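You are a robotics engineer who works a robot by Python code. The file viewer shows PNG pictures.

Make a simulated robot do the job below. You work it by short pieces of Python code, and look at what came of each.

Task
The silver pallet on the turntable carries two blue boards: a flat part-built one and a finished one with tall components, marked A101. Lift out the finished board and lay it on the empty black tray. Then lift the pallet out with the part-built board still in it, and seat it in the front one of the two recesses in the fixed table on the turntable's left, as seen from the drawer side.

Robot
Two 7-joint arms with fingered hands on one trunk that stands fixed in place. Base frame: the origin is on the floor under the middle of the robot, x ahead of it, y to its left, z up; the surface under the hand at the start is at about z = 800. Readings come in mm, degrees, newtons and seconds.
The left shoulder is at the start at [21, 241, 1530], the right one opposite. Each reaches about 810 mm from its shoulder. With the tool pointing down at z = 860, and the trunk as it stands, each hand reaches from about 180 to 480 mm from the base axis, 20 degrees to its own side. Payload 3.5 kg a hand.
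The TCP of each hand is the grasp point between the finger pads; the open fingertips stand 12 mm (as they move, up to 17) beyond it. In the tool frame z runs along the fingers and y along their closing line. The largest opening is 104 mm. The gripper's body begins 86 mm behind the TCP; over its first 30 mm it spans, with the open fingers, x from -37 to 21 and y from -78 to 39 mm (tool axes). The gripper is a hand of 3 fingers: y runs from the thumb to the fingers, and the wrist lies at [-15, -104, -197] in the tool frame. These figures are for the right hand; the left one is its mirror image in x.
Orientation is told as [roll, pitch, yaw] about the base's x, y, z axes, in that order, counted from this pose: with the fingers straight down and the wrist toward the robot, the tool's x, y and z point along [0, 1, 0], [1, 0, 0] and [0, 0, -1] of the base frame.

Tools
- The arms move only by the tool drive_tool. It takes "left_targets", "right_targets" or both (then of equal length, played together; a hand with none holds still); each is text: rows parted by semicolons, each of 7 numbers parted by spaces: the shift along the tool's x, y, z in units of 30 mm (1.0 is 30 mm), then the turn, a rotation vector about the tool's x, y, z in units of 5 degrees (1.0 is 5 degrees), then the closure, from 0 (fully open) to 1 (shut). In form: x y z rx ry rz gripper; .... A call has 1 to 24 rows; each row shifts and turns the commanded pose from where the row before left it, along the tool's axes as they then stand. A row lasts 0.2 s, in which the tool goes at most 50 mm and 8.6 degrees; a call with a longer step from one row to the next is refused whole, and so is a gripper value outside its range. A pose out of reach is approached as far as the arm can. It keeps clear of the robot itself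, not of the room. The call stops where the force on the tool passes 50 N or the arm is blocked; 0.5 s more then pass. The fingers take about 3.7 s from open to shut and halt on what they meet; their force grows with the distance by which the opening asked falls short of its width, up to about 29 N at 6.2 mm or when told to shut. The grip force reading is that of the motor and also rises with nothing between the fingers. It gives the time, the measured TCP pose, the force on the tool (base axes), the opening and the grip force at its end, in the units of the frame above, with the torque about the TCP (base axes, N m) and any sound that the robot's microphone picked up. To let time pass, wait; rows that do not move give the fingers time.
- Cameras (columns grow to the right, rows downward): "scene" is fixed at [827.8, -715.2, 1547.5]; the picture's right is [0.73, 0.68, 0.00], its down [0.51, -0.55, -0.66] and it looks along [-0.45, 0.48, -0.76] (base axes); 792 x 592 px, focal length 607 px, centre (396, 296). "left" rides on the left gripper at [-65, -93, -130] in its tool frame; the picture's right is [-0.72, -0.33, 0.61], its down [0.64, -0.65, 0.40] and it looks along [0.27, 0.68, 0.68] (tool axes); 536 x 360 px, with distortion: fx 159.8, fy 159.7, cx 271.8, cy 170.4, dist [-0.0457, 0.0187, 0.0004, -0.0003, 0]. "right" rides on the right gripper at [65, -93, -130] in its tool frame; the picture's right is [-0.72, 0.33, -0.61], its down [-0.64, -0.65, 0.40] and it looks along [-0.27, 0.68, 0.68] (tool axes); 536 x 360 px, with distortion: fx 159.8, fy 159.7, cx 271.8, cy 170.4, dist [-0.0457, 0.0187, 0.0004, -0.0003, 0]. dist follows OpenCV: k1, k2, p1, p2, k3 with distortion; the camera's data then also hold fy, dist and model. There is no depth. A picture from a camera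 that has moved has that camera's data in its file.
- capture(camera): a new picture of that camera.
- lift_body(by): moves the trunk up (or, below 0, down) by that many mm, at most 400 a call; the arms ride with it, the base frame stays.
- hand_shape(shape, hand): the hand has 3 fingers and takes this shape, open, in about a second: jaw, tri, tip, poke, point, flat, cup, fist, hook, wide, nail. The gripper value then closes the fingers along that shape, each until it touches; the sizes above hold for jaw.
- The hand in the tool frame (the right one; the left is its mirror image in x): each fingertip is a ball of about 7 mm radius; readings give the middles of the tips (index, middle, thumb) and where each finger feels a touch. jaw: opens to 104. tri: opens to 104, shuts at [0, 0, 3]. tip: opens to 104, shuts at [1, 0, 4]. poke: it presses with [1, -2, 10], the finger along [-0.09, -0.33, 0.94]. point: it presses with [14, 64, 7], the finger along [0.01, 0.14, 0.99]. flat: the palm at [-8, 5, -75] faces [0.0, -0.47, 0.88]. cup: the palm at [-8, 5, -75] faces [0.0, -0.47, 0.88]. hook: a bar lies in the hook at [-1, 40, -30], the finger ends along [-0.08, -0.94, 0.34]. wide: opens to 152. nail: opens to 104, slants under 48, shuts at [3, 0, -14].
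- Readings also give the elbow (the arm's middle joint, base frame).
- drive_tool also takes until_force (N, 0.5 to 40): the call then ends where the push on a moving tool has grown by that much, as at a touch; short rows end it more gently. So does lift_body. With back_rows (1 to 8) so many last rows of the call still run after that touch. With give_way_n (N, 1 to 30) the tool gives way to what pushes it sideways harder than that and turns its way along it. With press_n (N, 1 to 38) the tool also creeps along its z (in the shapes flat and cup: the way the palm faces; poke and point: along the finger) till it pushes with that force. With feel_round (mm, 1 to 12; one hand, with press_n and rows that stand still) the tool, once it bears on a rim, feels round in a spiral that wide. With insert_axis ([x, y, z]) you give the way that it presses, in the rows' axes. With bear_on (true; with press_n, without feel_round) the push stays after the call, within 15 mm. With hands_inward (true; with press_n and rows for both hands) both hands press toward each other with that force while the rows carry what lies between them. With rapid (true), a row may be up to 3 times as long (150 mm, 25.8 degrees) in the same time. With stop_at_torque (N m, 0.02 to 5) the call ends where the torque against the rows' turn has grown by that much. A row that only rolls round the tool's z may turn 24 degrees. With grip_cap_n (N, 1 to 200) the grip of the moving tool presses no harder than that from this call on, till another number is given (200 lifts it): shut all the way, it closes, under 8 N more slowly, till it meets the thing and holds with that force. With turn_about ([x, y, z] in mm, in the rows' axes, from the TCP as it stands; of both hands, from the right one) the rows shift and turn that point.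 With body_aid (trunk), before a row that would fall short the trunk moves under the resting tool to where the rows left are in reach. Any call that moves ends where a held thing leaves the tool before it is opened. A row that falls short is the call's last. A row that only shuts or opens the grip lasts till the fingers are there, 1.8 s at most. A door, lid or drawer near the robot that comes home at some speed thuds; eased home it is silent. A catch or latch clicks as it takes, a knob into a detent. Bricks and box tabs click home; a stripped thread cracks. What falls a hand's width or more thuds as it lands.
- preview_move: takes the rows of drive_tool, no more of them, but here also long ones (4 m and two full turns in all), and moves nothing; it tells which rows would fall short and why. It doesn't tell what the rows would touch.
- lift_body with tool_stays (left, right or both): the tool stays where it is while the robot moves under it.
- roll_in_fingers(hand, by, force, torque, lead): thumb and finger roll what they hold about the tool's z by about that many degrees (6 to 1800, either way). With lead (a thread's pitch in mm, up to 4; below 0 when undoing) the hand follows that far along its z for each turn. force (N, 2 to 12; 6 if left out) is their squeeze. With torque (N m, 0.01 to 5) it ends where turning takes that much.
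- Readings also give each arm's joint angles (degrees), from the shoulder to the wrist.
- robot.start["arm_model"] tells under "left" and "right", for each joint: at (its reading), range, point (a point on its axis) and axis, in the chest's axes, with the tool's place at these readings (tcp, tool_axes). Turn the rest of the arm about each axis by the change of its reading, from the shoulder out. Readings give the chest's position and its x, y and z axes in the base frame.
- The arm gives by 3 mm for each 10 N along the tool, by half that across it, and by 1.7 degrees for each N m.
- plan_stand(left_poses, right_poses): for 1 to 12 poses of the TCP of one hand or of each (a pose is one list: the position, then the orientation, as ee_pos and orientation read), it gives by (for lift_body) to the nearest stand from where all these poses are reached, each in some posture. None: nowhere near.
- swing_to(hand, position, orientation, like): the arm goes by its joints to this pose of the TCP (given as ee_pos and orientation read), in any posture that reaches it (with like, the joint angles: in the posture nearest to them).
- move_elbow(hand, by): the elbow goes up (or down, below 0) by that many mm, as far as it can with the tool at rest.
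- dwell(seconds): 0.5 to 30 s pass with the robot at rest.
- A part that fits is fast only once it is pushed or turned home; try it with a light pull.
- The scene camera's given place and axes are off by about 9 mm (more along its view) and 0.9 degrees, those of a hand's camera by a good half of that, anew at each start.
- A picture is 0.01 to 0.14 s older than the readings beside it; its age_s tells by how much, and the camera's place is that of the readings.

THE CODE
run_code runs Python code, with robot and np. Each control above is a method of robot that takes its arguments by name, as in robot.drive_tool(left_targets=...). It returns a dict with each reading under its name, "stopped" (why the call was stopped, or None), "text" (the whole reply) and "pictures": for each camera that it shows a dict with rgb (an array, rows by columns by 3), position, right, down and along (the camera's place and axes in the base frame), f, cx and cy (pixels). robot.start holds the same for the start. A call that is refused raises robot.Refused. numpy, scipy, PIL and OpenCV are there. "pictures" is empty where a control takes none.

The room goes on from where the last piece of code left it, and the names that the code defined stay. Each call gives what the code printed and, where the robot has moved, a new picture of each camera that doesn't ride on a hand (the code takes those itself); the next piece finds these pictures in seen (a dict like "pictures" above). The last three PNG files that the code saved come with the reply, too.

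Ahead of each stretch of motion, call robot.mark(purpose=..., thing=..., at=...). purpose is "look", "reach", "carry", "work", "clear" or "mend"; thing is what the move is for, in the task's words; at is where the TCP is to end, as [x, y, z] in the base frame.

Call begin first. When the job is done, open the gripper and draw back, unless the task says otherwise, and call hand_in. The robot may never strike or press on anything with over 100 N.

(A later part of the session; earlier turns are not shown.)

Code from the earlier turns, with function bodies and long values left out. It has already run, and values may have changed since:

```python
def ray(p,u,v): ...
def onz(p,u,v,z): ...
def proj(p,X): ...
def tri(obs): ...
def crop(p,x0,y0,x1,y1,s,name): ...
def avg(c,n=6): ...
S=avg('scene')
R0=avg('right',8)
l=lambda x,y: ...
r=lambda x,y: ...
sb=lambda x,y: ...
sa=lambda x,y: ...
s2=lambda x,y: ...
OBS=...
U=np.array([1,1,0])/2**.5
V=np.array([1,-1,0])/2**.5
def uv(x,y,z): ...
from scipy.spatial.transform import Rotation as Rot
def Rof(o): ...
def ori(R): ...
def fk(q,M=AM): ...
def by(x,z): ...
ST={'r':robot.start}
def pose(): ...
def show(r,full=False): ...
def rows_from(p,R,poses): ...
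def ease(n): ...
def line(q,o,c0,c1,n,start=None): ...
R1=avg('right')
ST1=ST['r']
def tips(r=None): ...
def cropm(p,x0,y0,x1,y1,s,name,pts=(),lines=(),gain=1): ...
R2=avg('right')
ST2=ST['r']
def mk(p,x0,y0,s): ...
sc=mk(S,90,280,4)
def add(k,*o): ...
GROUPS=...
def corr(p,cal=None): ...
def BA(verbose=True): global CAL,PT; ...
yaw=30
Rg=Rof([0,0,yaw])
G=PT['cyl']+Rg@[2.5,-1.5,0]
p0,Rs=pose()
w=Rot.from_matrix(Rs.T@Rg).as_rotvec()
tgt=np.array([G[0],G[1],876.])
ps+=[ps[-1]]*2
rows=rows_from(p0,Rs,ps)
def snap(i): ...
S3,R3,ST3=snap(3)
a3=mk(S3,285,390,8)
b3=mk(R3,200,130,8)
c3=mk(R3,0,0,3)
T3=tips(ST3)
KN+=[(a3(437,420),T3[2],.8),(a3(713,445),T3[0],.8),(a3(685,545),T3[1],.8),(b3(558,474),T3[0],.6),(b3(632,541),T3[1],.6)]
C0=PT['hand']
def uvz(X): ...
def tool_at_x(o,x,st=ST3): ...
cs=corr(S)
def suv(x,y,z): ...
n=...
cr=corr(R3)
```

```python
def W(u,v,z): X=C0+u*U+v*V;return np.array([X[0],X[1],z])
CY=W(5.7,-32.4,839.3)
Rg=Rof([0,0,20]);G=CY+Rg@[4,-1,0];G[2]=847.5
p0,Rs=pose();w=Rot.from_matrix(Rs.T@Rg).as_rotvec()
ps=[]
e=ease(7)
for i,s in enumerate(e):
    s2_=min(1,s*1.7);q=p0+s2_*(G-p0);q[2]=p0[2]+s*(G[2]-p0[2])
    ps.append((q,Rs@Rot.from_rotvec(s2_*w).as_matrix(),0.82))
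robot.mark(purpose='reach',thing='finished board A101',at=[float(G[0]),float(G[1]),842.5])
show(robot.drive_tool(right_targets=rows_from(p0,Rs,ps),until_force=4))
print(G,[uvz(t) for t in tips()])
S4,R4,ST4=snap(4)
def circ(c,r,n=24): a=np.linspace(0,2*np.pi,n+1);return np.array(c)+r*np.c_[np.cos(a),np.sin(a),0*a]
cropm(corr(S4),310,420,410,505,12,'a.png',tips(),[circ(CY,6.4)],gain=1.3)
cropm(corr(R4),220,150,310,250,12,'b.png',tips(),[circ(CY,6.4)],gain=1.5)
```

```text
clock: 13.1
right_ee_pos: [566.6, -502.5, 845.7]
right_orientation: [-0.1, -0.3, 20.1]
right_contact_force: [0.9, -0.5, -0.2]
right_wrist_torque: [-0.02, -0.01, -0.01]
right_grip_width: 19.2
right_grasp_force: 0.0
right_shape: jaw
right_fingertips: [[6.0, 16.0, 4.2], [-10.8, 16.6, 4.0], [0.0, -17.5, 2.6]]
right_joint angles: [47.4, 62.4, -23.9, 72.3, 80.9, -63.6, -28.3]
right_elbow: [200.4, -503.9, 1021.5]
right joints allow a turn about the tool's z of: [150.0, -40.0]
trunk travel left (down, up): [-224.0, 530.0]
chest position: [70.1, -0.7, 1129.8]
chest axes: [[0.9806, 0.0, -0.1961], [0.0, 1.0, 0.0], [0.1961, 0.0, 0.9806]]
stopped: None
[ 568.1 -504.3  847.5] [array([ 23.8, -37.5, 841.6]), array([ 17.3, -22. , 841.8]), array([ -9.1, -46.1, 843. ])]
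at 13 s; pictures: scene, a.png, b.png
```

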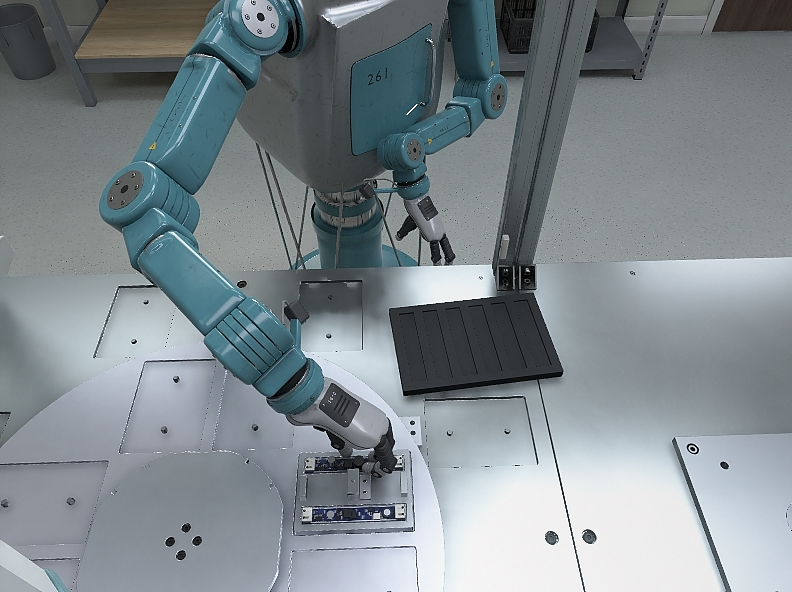

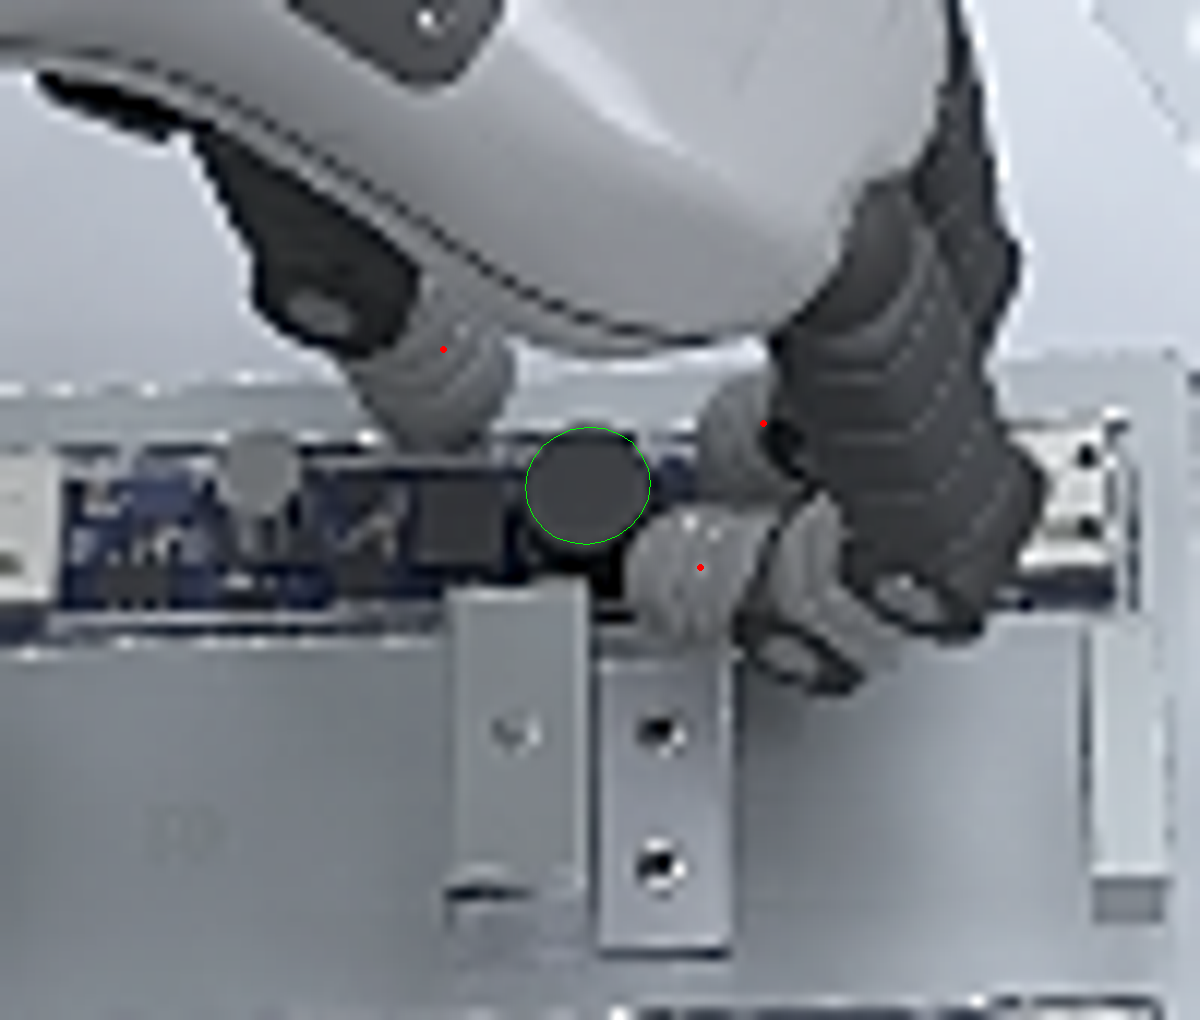

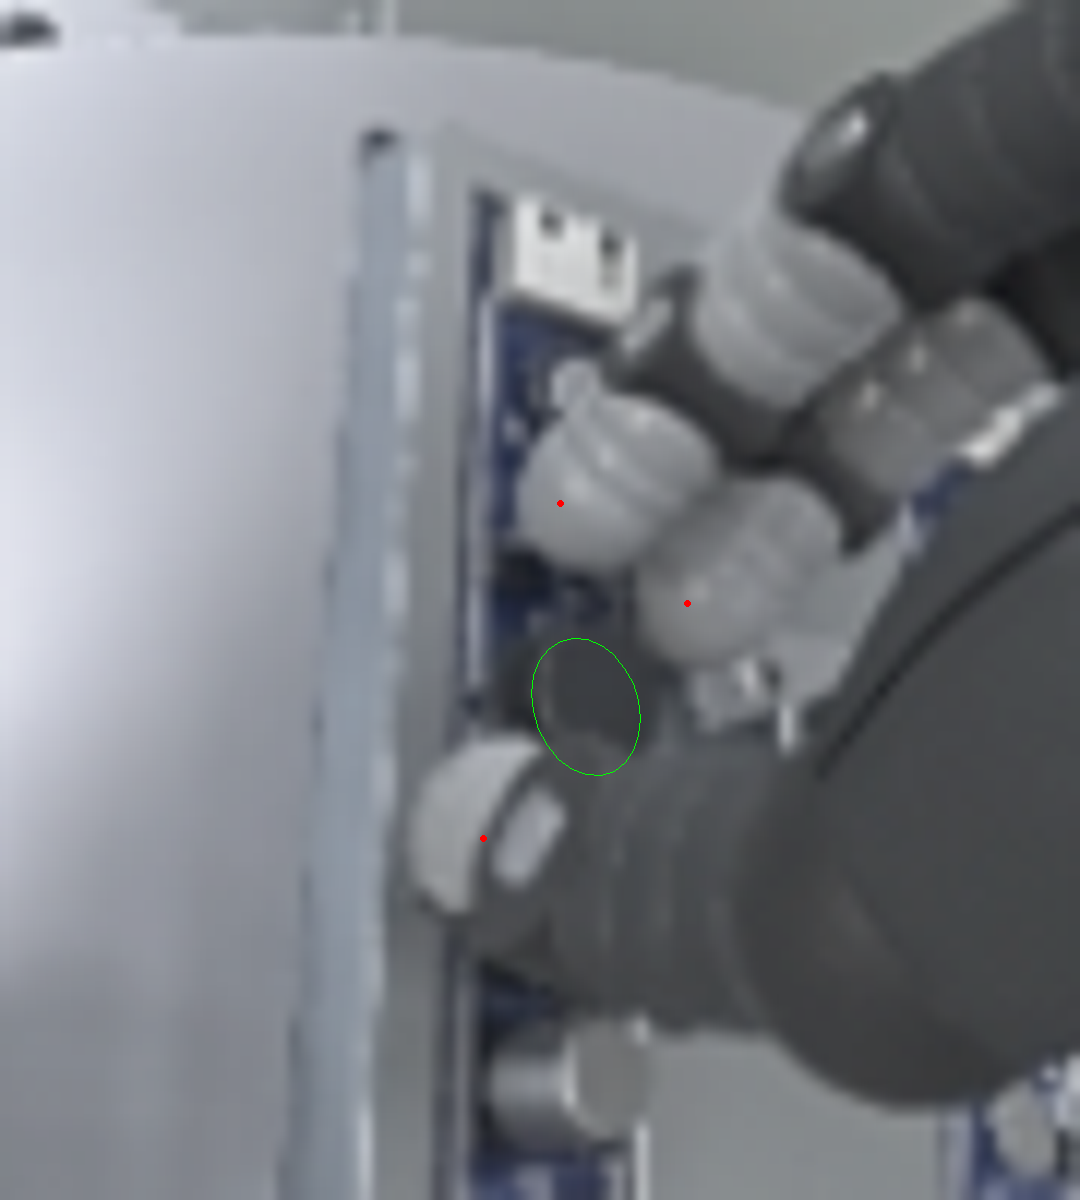

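```python
def camM(p): return np.array([p['right'],p['down'],p['along']]).T
for nm,p,s in [('0',R0,robot.start),('1',R1,ST1),('2',R2,ST2),('3',R3,ST3),('4',R4,ST4)]:
    R=Rof(s['right_orientation']);print(nm,np.round(R.T@(p['position']-s['right_ee_pos']),2).tolist(),np.round(R.T@p['along'],4).tolist())
Rr=Rof(robot.start['right_orientation']);TC=Rr.T@(R0['position']-robot.start['right_ee_pos']);RC=Rr.T@camM(R0)
def tcp_from(p):
    R=camM(p)@RC.T;u,_,vt=np.linalg.svd(R);R=u@vt;return p['position']-R@TC,ori(R)
for i in range(3):
    c=robot.capture(camera='right');print(tcp_from(c['pictures']['right']),c.keys())
S4,R4b,_=snap(4)
cropm(corr(S4),310,420,410,505,12,'a.png',tips(),[circ(CY,6.4)],gain=1.3)
cropm(corr(R4b),220,150,310,250,12,'b.png',tips(),[circ(CY,6.4),circ(PT['cap'],3.8)],gain=1.5)
```

```text
0 [65.0, -92.47, -129.41] [-0.2694, 0.6816, 0.6803]
1 [64.3, -94.54, -131.22] [-0.2697, 0.6835, 0.6783]
2 [63.74, -93.2, -129.64] [-0.2698, 0.6828, 0.679]
3 [65.11, -93.47, -127.89] [-0.2692, 0.6853, 0.6767]
4 [63.74, -91.77, -130.39] [-0.2698, 0.6816, 0.6801]
(array([ 567.7, -503.5,  846.7]), array([-0.2, -0.3, 20.1])) dict_keys(['stopped', 'text', 'taken', 'pictures'])
(array([ 567.7, -503.5,  846.7]), array([-0.2, -0.3, 20.1])) dict_keys(['stopped', 'text', 'taken', 'pictures'])
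(array([ 567.7, -503.5,  846.7]), array([-0.2, -0.3, 20.1])) dict_keys(['stopped', 'text', 'taken', 'pictures'])
at 13 s; pictures: a.png, b.png
```

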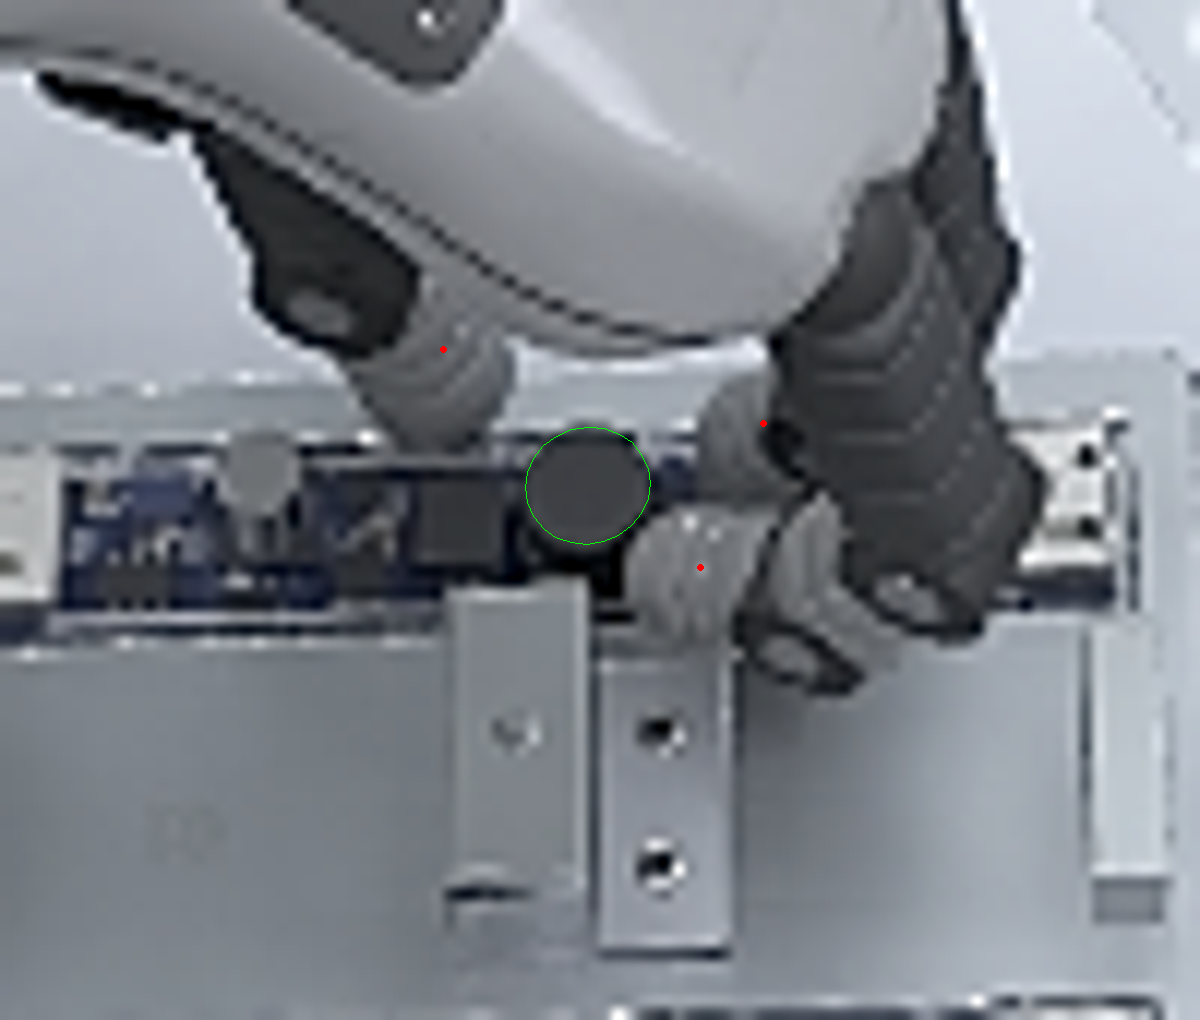

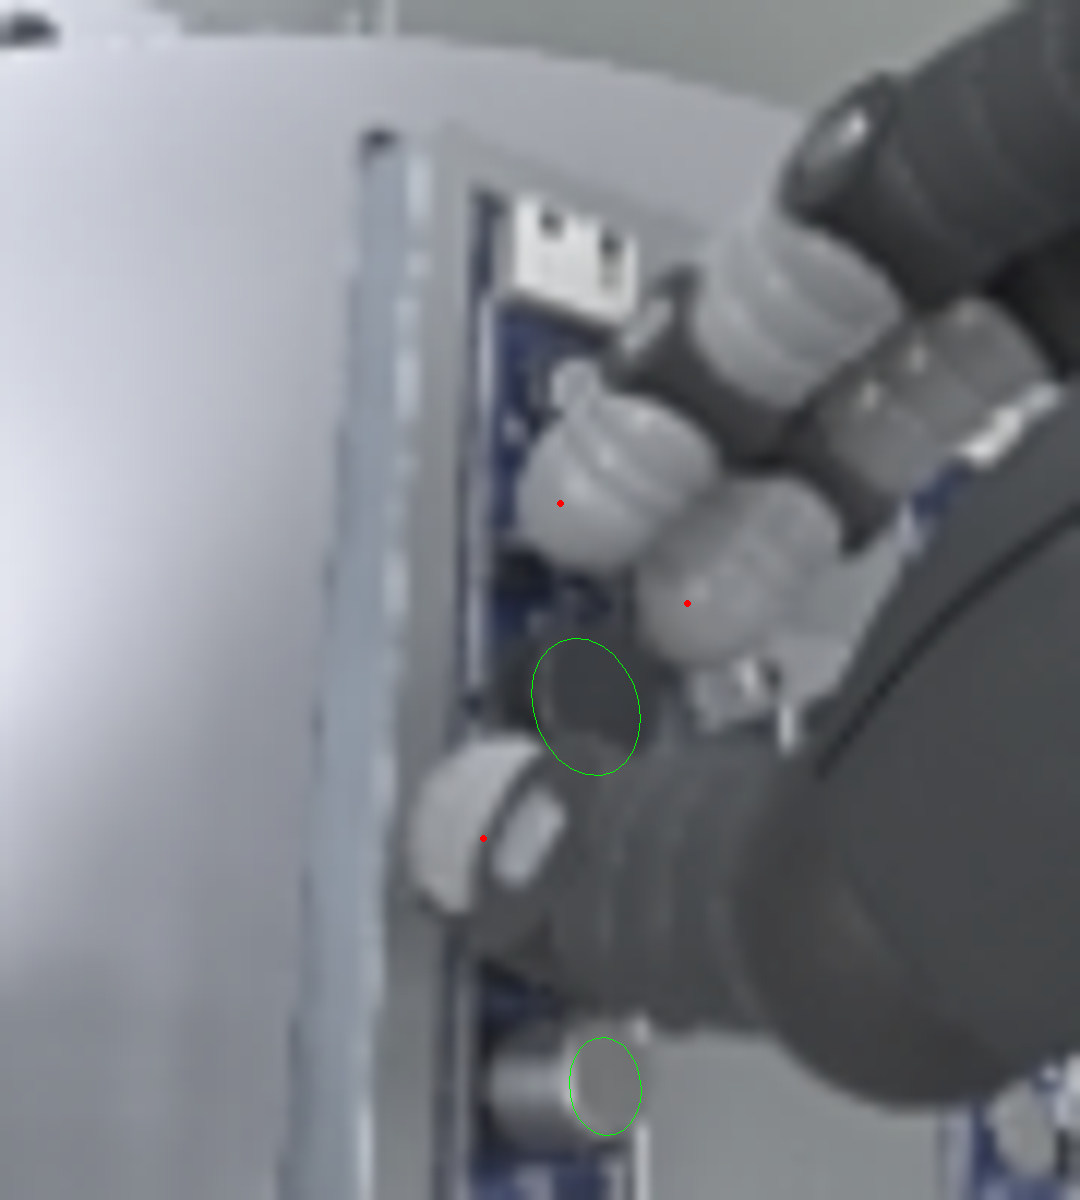

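```python
TC=np.array([64.6,-93,-129.8])
def cpose():
    p,o=tcp_from(robot.capture(camera='right')['pictures']['right']);return p,Rof(o)
def ctips():
    p,R=cpose();return p+np.array(ST['r']['right_fingertips'])@R.T
def rel(steps,c):
    # steps in base mm
    p,R=cpose();ps=[];q=p.copy()
    for i,d in enumerate(steps): q=q+d;ps.append((q,R,c[i] if np.ndim(c) else c))
    return rows_from(p,R,ps)
p,R=cpose();d=G-p;d[2]=0;print(p,d)
steps=[d/2+[0,0,-.8]]*2+[np.array([0,0,-.8])]*6
show(robot.drive_tool(right_targets=rel(steps,0.82),until_force=2))
print(cpose()[0],[uvz(t) for t in ctips()])
```

```text
[ 568.1 -503.   846.3] [-0.  -1.4  0. ]
clock: 14.7
right_ee_pos: [567.1, -505.7, 844.1]
right_orientation: [-0.1, -0.3, 20.2]
right_contact_force: [-0.8, 1.7, 1.6]
right_wrist_torque: [0.03, -0.01, 0.03]
right_grip_width: 19.2
right_grasp_force: 0.1
right_shape: jaw
right_fingertips: [[6.0, 16.0, 4.2], [-10.8, 16.6, 4.0], [0.0, -17.5, 2.6]]
right_touch: [-, [-16.6, 17.6, 9.9], -]
right_joint angles: [47.1, 62.4, -23.8, 72.2, 81.0, -63.4, -28.6]
right_elbow: [200.5, -504.1, 1017.3]
right joints allow a turn about the tool's z of: [150.0, -40.0]
trunk travel left (down, up): [-224.0, 530.0]
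chest position: [69.8, -0.5, 1129.9]
chest axes: [[0.9806, 0.0, -0.1958], [0.0, 1.0, -0.0002], [0.1958, 0.0002, 0.9806]]
stopped in row 5 (right hand): the force on the tool changed by as much as was asked; the commanded pose now lies on the row's line, as far along as the tool got
stopped: stopped in row 5 (right hand): the force on the tool changed by as much as was asked; the commanded pose now lies on the row's line, as far along as the tool got
[ 567.3 -503.5  843.1] [array([ 23.6, -36.4, 839. ]), array([ 17.1, -20.8, 839.3]), array([ -9.4, -44.9, 840.4])]
at 15 s; pictures: scene
```

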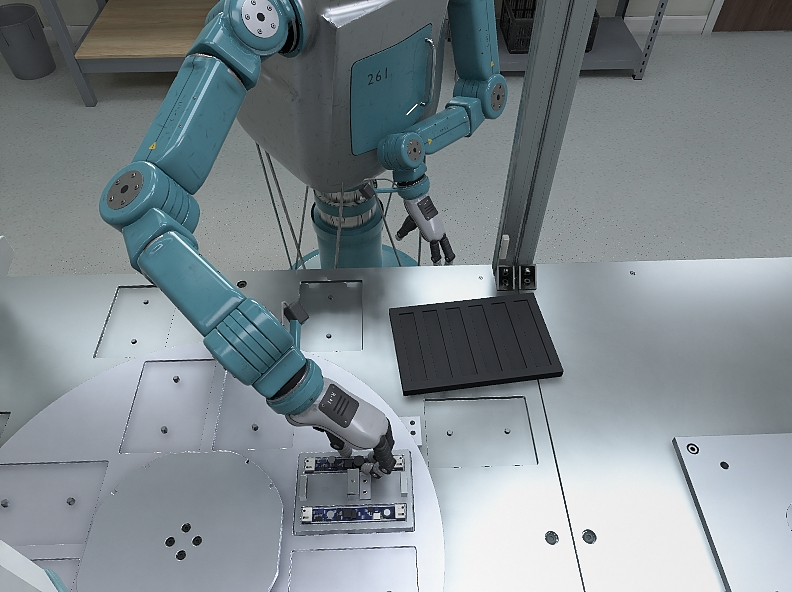

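```python
show(robot.drive_tool(right_targets='0 0 0.025 0 0 0 0.82; 0 0 0 0 0 0 1; 0 0 0 0 0 0 1; 0 0 0 0 0 0 1',grip_cap_n=6))
print(cpose()[0],[uvz(t) for t in ctips()])
S5,R5,ST5=snap(5);GP5=cpose()
cropm(corr(S5),295,420,420,505,10,'a.png',ctips(),[circ(CY,6.4)],gain=1.3)
cropm(corr(R5),220,150,310,290,9,'b.png',ctips(),[circ(CY,6.4),circ(PT['cap'],3.8)],gain=1.5)
```

```text
clock: 16.5
right_ee_pos: [566.9, -504.8, 844.0]
right_orientation: [-0.2, -0.4, 20.1]
right_contact_force: [-1.3, 0.9, 3.0]
right_mean force: [-0.73, 0.46, 2.03]
right_wrist_torque: [0.03, -0.05, 0.03]
right_grip_width: 5.2
right_grasp_force: 5.8
right_shape: jaw
right_fingertips: [[6.1, 8.9, 3.6], [-10.6, 11.0, 4.6], [1.2, -10.8, 2.7]]
right_touch: [[1.6, 6.4, 3.3], [-10.2, 10.5, 8.3], [-2.7, -5.9, 5.1]]
right_joint angles: [46.9, 62.5, -23.7, 72.2, 81.1, -63.2, -28.8]
right_elbow: [198.0, -503.7, 1019.9]
right joints allow a turn about the tool's z of: [150.0, -40.0]
trunk travel left (down, up): [-224.0, 530.0]
chest position: [69.8, -0.5, 1129.9]
chest axes: [[0.9807, 0.0, -0.1957], [0.0, 1.0, -0.0002], [0.1957, 0.0002, 0.9807]]
stopped: None
[ 566.9 -506.3  842.7] [array([ 14.9, -37.7, 839.1]), array([  9.9, -21.6, 838.2]), array([ -5. , -41.5, 839.9])]
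at 17 s; pictures: scene, a.png, b.png
```

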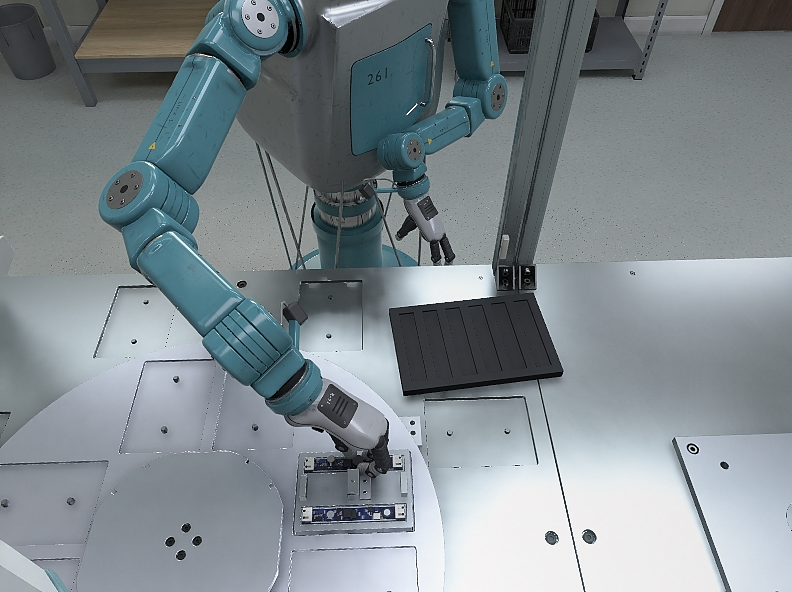

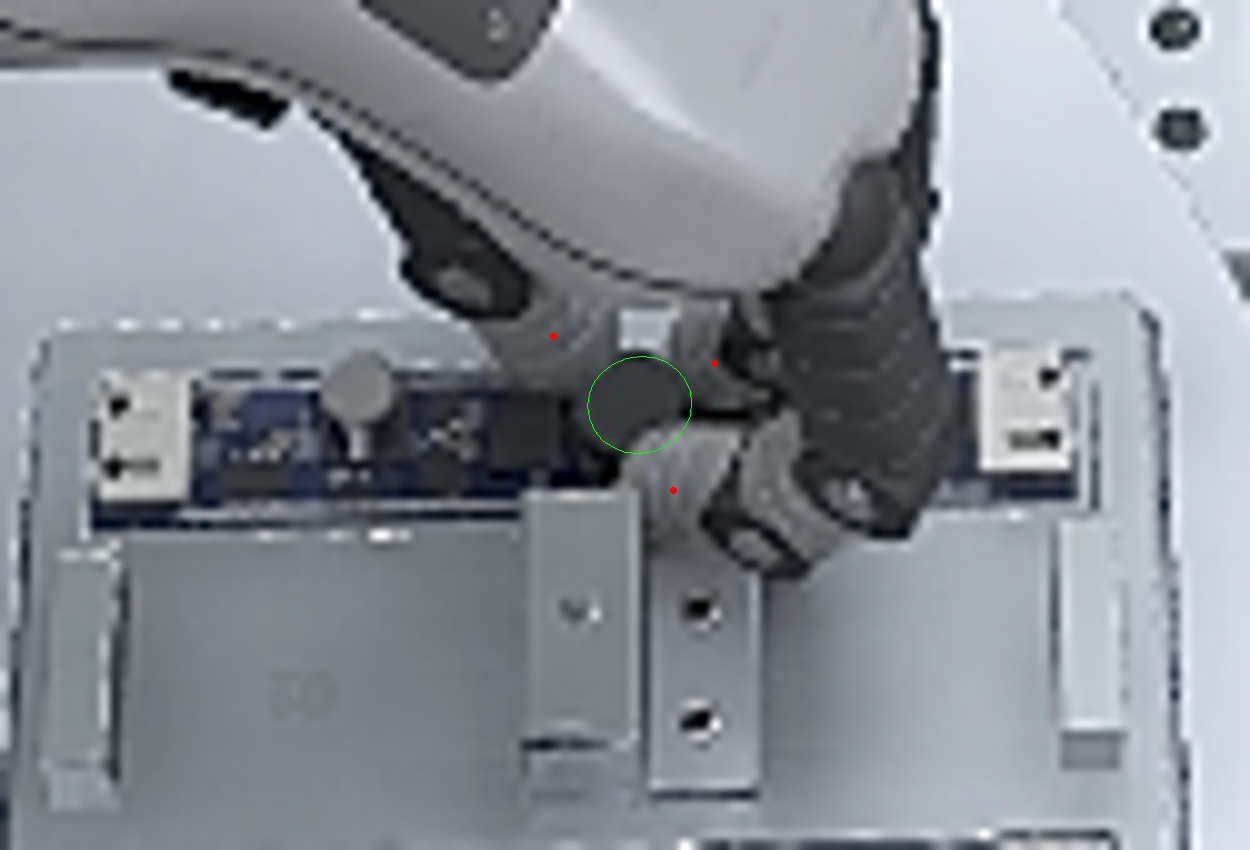

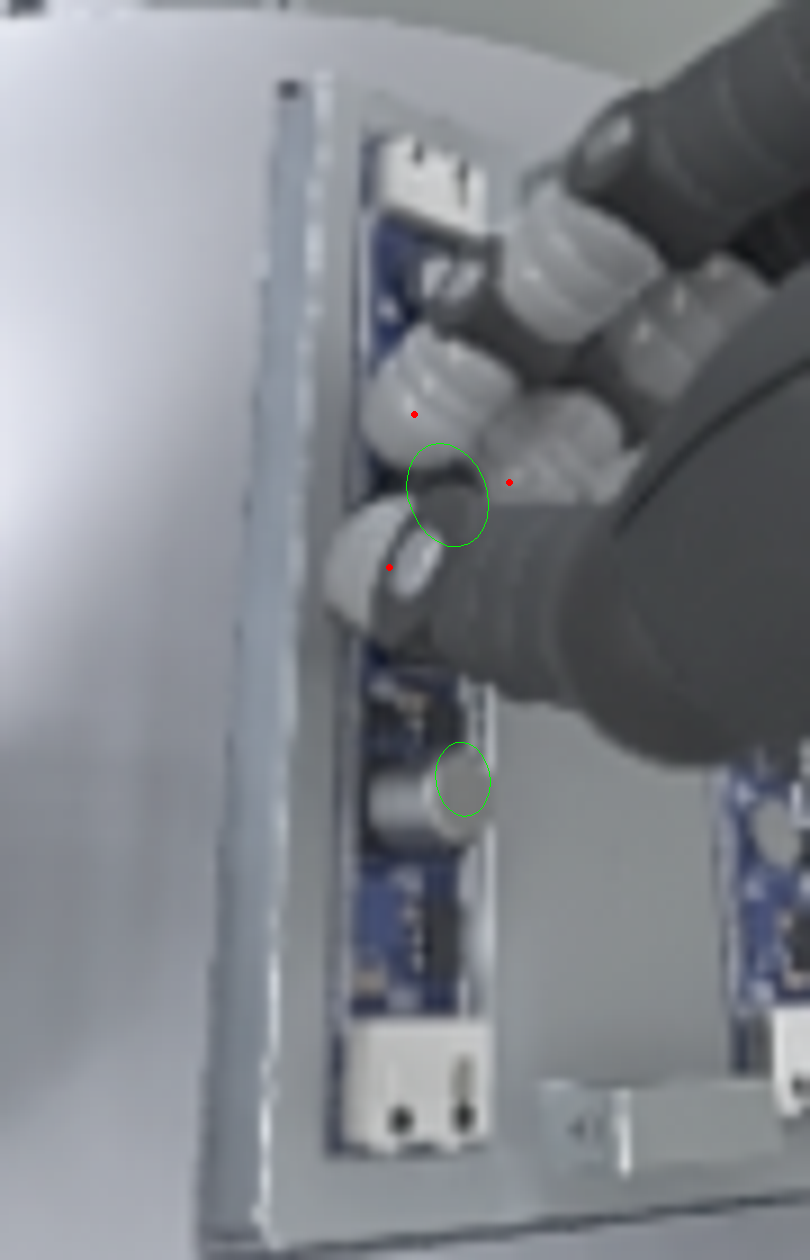

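```python
robot.mark(purpose='carry',thing='finished board A101',at=[505,-300,825])
Z=np.array([0,0,1.])
show(robot.drive_tool(right_targets=rel([Z*1.5,Z*2.5,Z*3.5,Z*4.5-V*.5],1)))
print(cpose()[0],[uvz(t) for t in ctips()])
S6,R6,ST6=snap(6);GP6=cpose()
cropm(corr(S6),295,420,420,505,10,'a.png',ctips(),gain=1.3)
cropm(corr(R6),220,150,310,290,9,'b.png',ctips(),gain=1.5)
```

```text
clock: 17.7
right_ee_pos: [567.0, -506.1, 854.8]
right_orientation: [-0.2, -0.3, 20.2]
right_contact_force: [0.2, -0.2, -0.7]
right_wrist_torque: [-0.01, 0.02, 0.0]
right_grip_width: 4.8
right_grasp_force: 5.8
right_shape: jaw
right_fingertips: [[6.1, 8.9, 3.6], [-11.0, 11.9, 5.0], [1.6, -9.9, 3.6]]
right_touch: [[1.2, 5.7, 3.8], [-7.8, 8.3, 5.9], [-2.2, -6.2, 4.8]]
right_joint angles: [48.3, 62.9, -23.7, 72.6, 81.0, -64.8, -28.0]
right_elbow: [199.6, -502.1, 1021.3]
right joints allow a turn about the tool's z of: [160.0, -40.0]
trunk travel left (down, up): [-224.0, 530.0]
chest position: [70.0, -0.7, 1129.9]
chest axes: [[0.9806, 0.0, -0.196], [0.0, 1.0, 0.0], [0.196, 0.0, 0.9806]]
stopped: None
[ 568.7 -505.5  855.4] [array([ 16.8, -37. , 851.8]), array([ 12.3, -20.2, 850.5]), array([ -2.2, -40.7, 851.7])]
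at 18 s; pictures: scene, a.png, b.png
```

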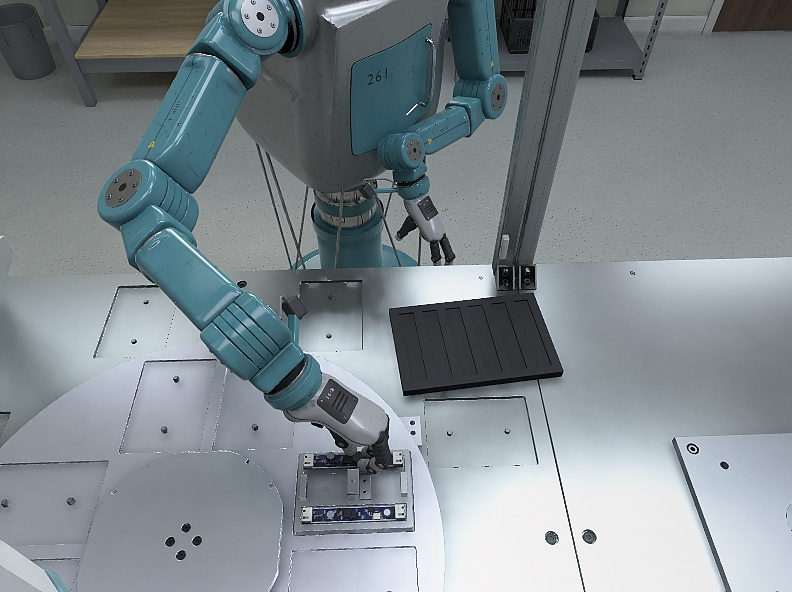

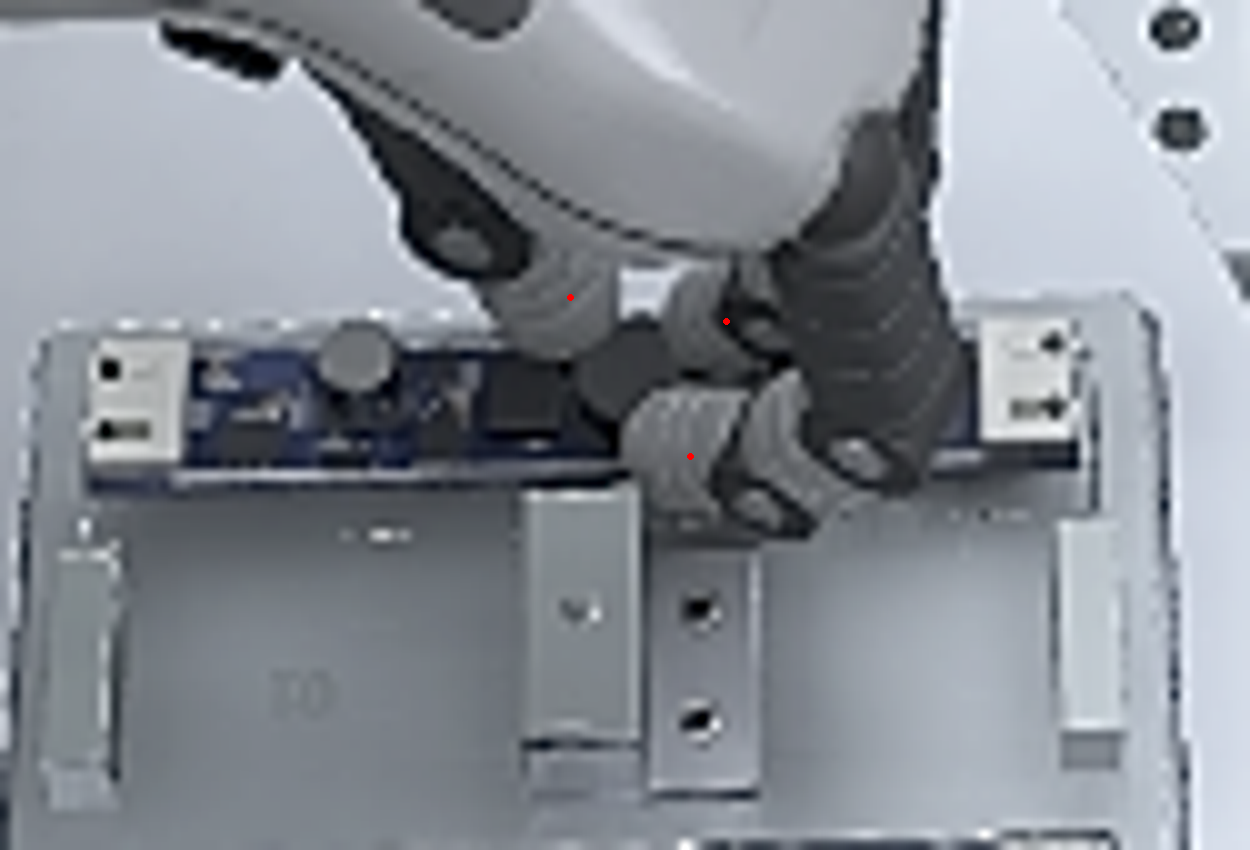

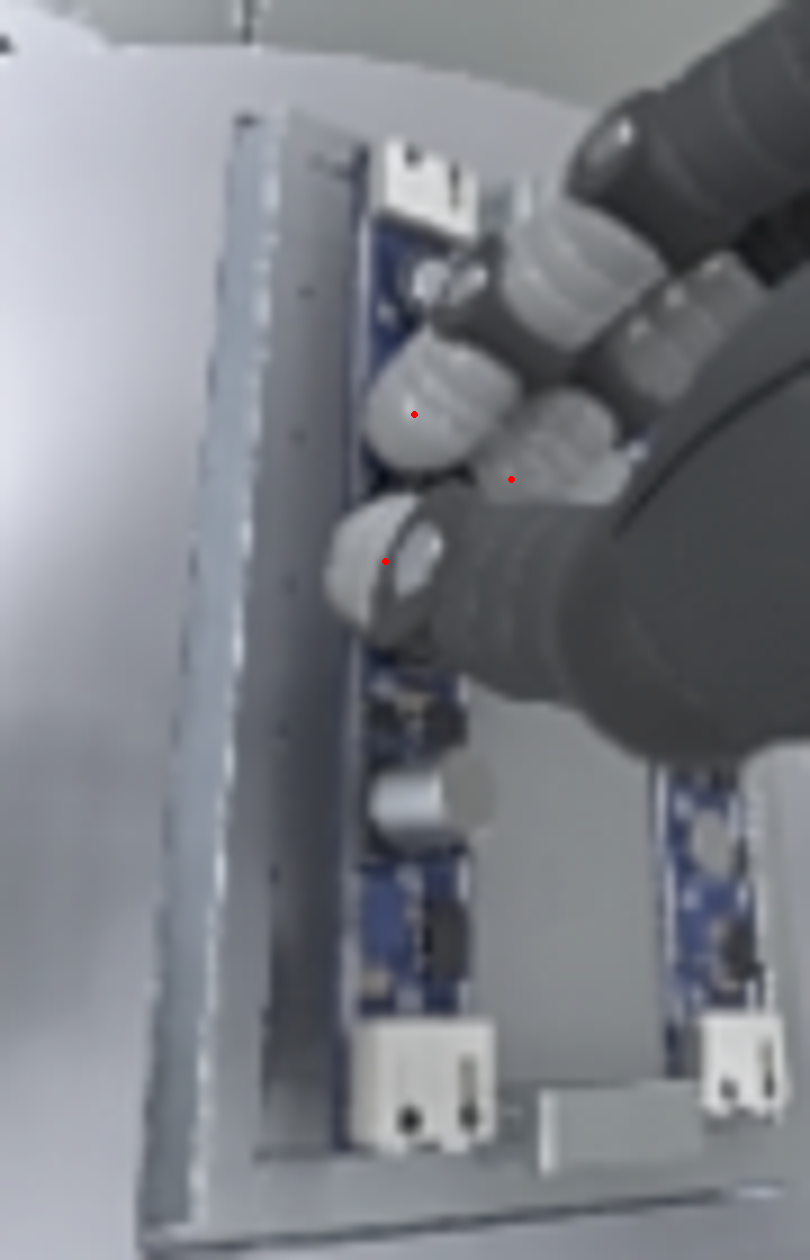

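```python
TCn=np.mean([PT[k] for k in ['tr1','tr2','tr3','tr4']],0)
ta=np.radians(-38.9);TA=np.array([np.cos(ta),np.sin(ta),0]);TB=np.array([-TA[1],TA[0],0])
cs=corr(S)
def tab(X): d=X-TCn;return np.array([d@TA,d@TB,X[2]])
for x,y in [(115,203),(203,193),(255,187),(342,179),(395,171),(480,162),(532,156),(615,148),(667,141),(752,132),(803,126),(887,118),(290,603),(437,585),(587,565),(736,546),(883,528),(1029,510)]:
    print(tab(onz(cs,*sb(x,y)[1:],813.2)),end=' ')
print()
for x,y in [(82,127),(186,92),(260,62),(535,352),(562,303),(586,263),(606,229),(512,386),(128,112),(218,78)]:
    print(tab(onz(corr(R3),x/3,y/3,813.2)),end=' ')
print()
def rect(c,A,B,a,b,n=8):
    cs_=[c+A*a*i+B*b*j for i,j in [(-1,-1),(1,-1),(1,1),(-1,1),(-1,-1)]]
    return np.concatenate([np.linspace(cs_[i],cs_[i+1],n) for i in range(4)])
SL=[rect(TCn+TB*(i-2.5)*36.3,TA,TB,63,11.5) for i in range(6)]
cropm(cs,380,280,580,410,7,'a.png',lines=SL,gain=2)
a6=mk(S6,295,420,10);b6=mk(R6,220,150,9)
def ctri(*o): return tri([(corr(p),u,v) for p,u,v in o])
for n,o in dict(d1=(a6(110,370),b6(409,1118)),d2=(a6(107,430),b6(469,1115)),d3=(a6(1053,343),b6(412,156)),cap=(a6(357,353),b6(469,791)),cR=(a6(136,401),b6(431,1083)),cL=(a6(1027,378),b6(430,181))).items():
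    X,e=ctri(*o);print(n,uvz(X),e)
```

```text
[ -62.1 -101.1  813.2] [-62.2 -78.3 813.2] [-62.3 -64.8 813.2] [-61.8 -42.3 813.2] [-62.5 -28.3 813.2] [-62.3  -6.  813.2] [-62.4   7.7 813.2] [-62.   29.5 813.2] [-62.5  43.4 813.2] [-62.3  65.9 813.2] [-62.5  79.6 813.2] [-62.  101.9 813.2] [ 62.5 -77.8 813.2] [ 62.4 -42.8 813.2] [ 61.9  -6.7 813.2] [ 61.6  29.4 813.2] [ 61.6  65.3 813.2] [ 61.5 101.2 813.2] 
[-62.3 -78.5 813.2] [-62.1 -42.  813.2] [-62.4  -5.8 813.2] [ 62.6 -78.5 813.2] [ 62.3 -41.9 813.2] [ 62.7  -5.7 813.2] [ 62.9  30.2 813.2] [  61.4 -101.4  813.2] [-62.3 -63.8 813.2] [-62.5 -26.9 813.2] 
d1 [-57.9 -34.3 849.3] [array([ 0.2, -0. ]), array([0. , 0.4])]
d2 [-57.8 -26.5 849.3] [array([ 0.2, -0. ]), array([0. , 0.3])]
d3 [ 56.8 -35.  847.6] [array([ 0.2, -0.1]), array([0.1, 0.2])]
cap [-27.3 -32.1 856.4] [array([ 0.2, -0.1]), array([0. , 0.3])]
cR [-54.8 -30.7 848.2] [array([ 0.1, -0. ]), array([0. , 0.2])]
cL [ 53.9 -31.1 846.9] [array([ 0.5, -0.4]), array([0.1, 0.6])]
at 18 s; pictures: a.png
```

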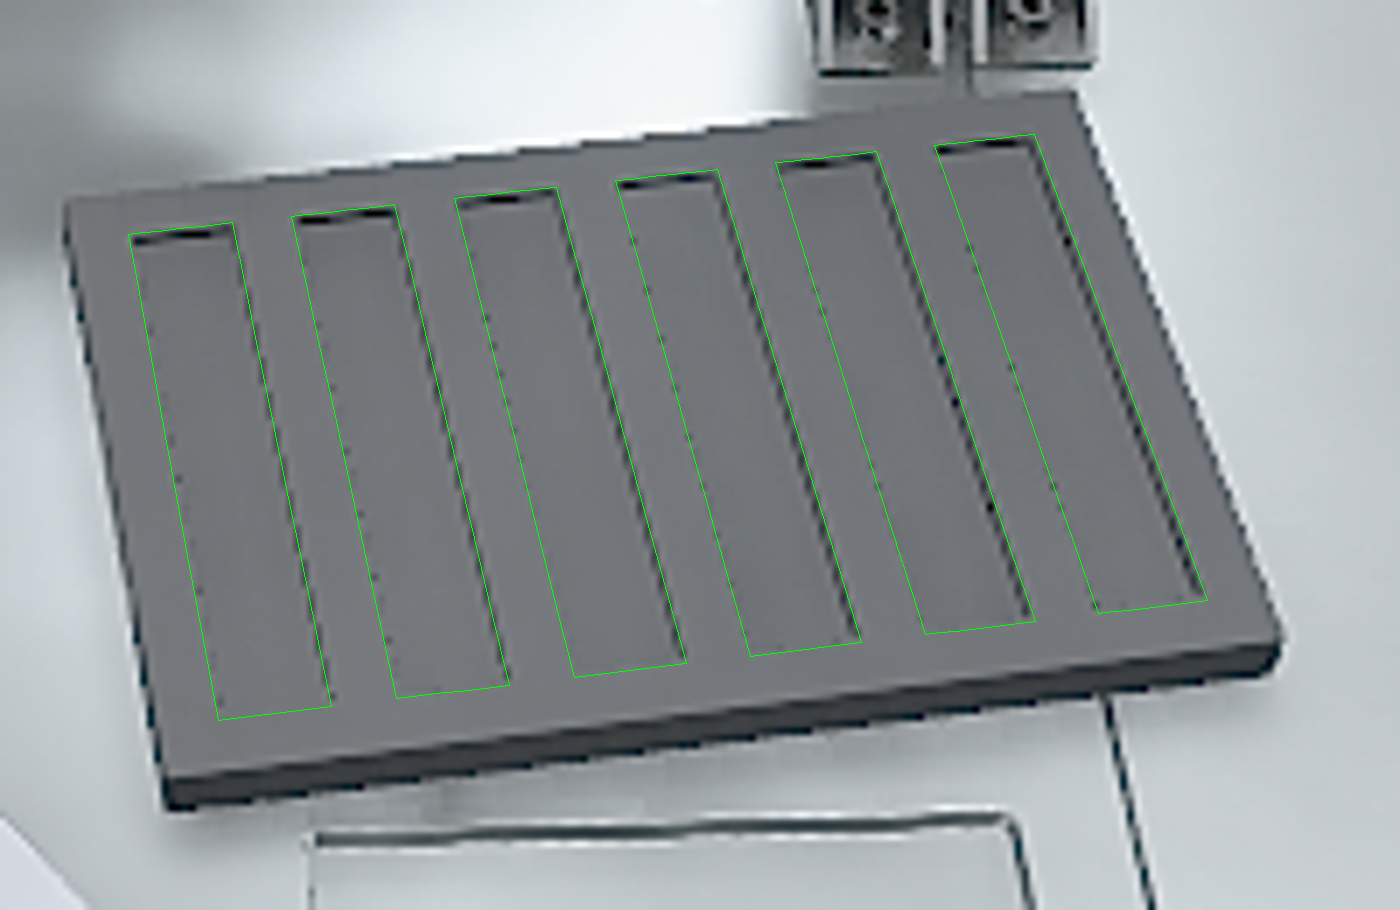

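```python
ptrue=np.array([567.9,-505.2,855.2]);Rc=Rof([-0.2,-0.3,20.15])
Bc=W(-0.45,-30.9,847.5);Bt=Rc.T@(Bc-ptrue)
SC=TCn-54*TB
Rp=Rof([0,0,-64.05]);T=SC-Rp@Bt;T[2]=833
def bez(Ps,s):
    Ps=[np.array(p,float) for p in Ps]
    while len(Ps)>1: Ps=[a+(b-a)*s for a,b in zip(Ps,Ps[1:])]
    return Ps[0]
def sstep(s,a,b): t=np.clip((s-a)/(b-a),0,1);return t
w=Rot.from_matrix(Rc.T@Rp).as_rotvec()
ps=[(bez([ptrue,ptrue+[-4,4,60],T+[0,0,85],T],s),Rc@Rot.from_rotvec(sstep(s,.1,.93)*w).as_matrix(),1) for s in ease(20)]
print(np.array([[*q,ori(Q)[2]] for q,Q,c in ps]))
rows=rows_from(ptrue,Rc,ps)
pv=robot.preview_move(right_targets=rows)['text'];print(pv)
if pv.startswith('every row'):
    robot.mark(purpose='carry',thing='finished board A101',at=[float(T[0]),float(T[1]),824.5])
    show(robot.drive_tool(right_targets=rows))
    S7,R7,ST7=snap(7);print(T,cpose()[0])
    SL=[rect(TCn+TB*(i-2.5)*36,TA,TB,62.3,11.2) for i in range(6)]
    cropm(corr(S7),385,285,495,405,9,'a.png',ctips(),SL[1:2],gain=1.6)
    cropm(corr(R7),215,150,315,290,9,'b.png',ctips(),SL[1:2],gain=1.6)
```

```text
[[ 567.6 -504.7  859.    20.1]
 [ 567.  -503.   863.9   20.1]
 [ 566.  -499.7  869.7   20.1]
 [ 564.5 -493.8  875.9   16.9]
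 [ 562.3 -484.9  882.2   11.8]
 [ 559.5 -472.8  888.     6.1]
 [ 556.  -457.3  892.9   -0.1]
 [ 551.9 -438.9  896.5   -6.7]
 [ 547.5 -418.4  898.5  -13.5]
 [ 542.8 -396.8  898.5  -20.4]
 [ 538.3 -375.3  896.5  -27.4]
 [ 534.  -355.   892.4  -34.2]
 [ 530.2 -336.9  886.6  -40.7]
 [ 527.  -321.7  879.3  -46.9]
 [ 524.6 -309.9  871.   -52.6]
 [ 522.8 -301.5  862.2  -57.8]
 [ 521.7 -296.   853.4  -62.2]
 [ 521.1 -293.   845.3  -64. ]
 [ 520.8 -291.7  838.4  -64. ]
 [ 520.8 -291.5  833.   -64. ]]
every row is in reach
right fingertips at the last pose, as now bent (base frame): [[529.0, -296.0, 829.0], [515.0, -307.0, 828.0], [517.0, -282.0, 830.0]]
clock: 22.1
right_ee_pos: [520.2, -290.4, 833.4]
right_orientation: [-0.2, 0.1, -64.3]
right_contact_force: [1.0, 0.2, 0.5]
right_wrist_torque: [0.0, 0.04, -0.02]
right_grip_width: 3.8
right_grasp_force: 6.0
right_shape: jaw
right_fingertips: [[6.1, 8.9, 3.6], [-10.8, 11.2, 5.6], [-0.2, -10.4, 3.1]]
right_touch: [[1.0, 6.1, 4.8], [-8.1, 8.2, 5.4], [-1.4, -5.8, 5.2]]
right_joint angles: [74.3, 44.6, -74.0, 108.4, 38.9, -112.5, 117.7]
right_elbow: [300.4, -434.3, 1028.6]
right joints allow a turn about the tool's z of: [60.0, -270.0]
trunk travel left (down, up): [-224.0, 530.0]
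chest position: [69.8, -0.7, 1130.4]
chest axes: [[0.9807, 0.0, -0.1954], [0.0, 1.0, 0.0], [0.1954, 0.0, 0.9807]]
stopped: None
[ 520.8 -291.5  833. ] [ 519.7 -290.4  834.2]
at 22 s; pictures: scene, a.png, b.png
```

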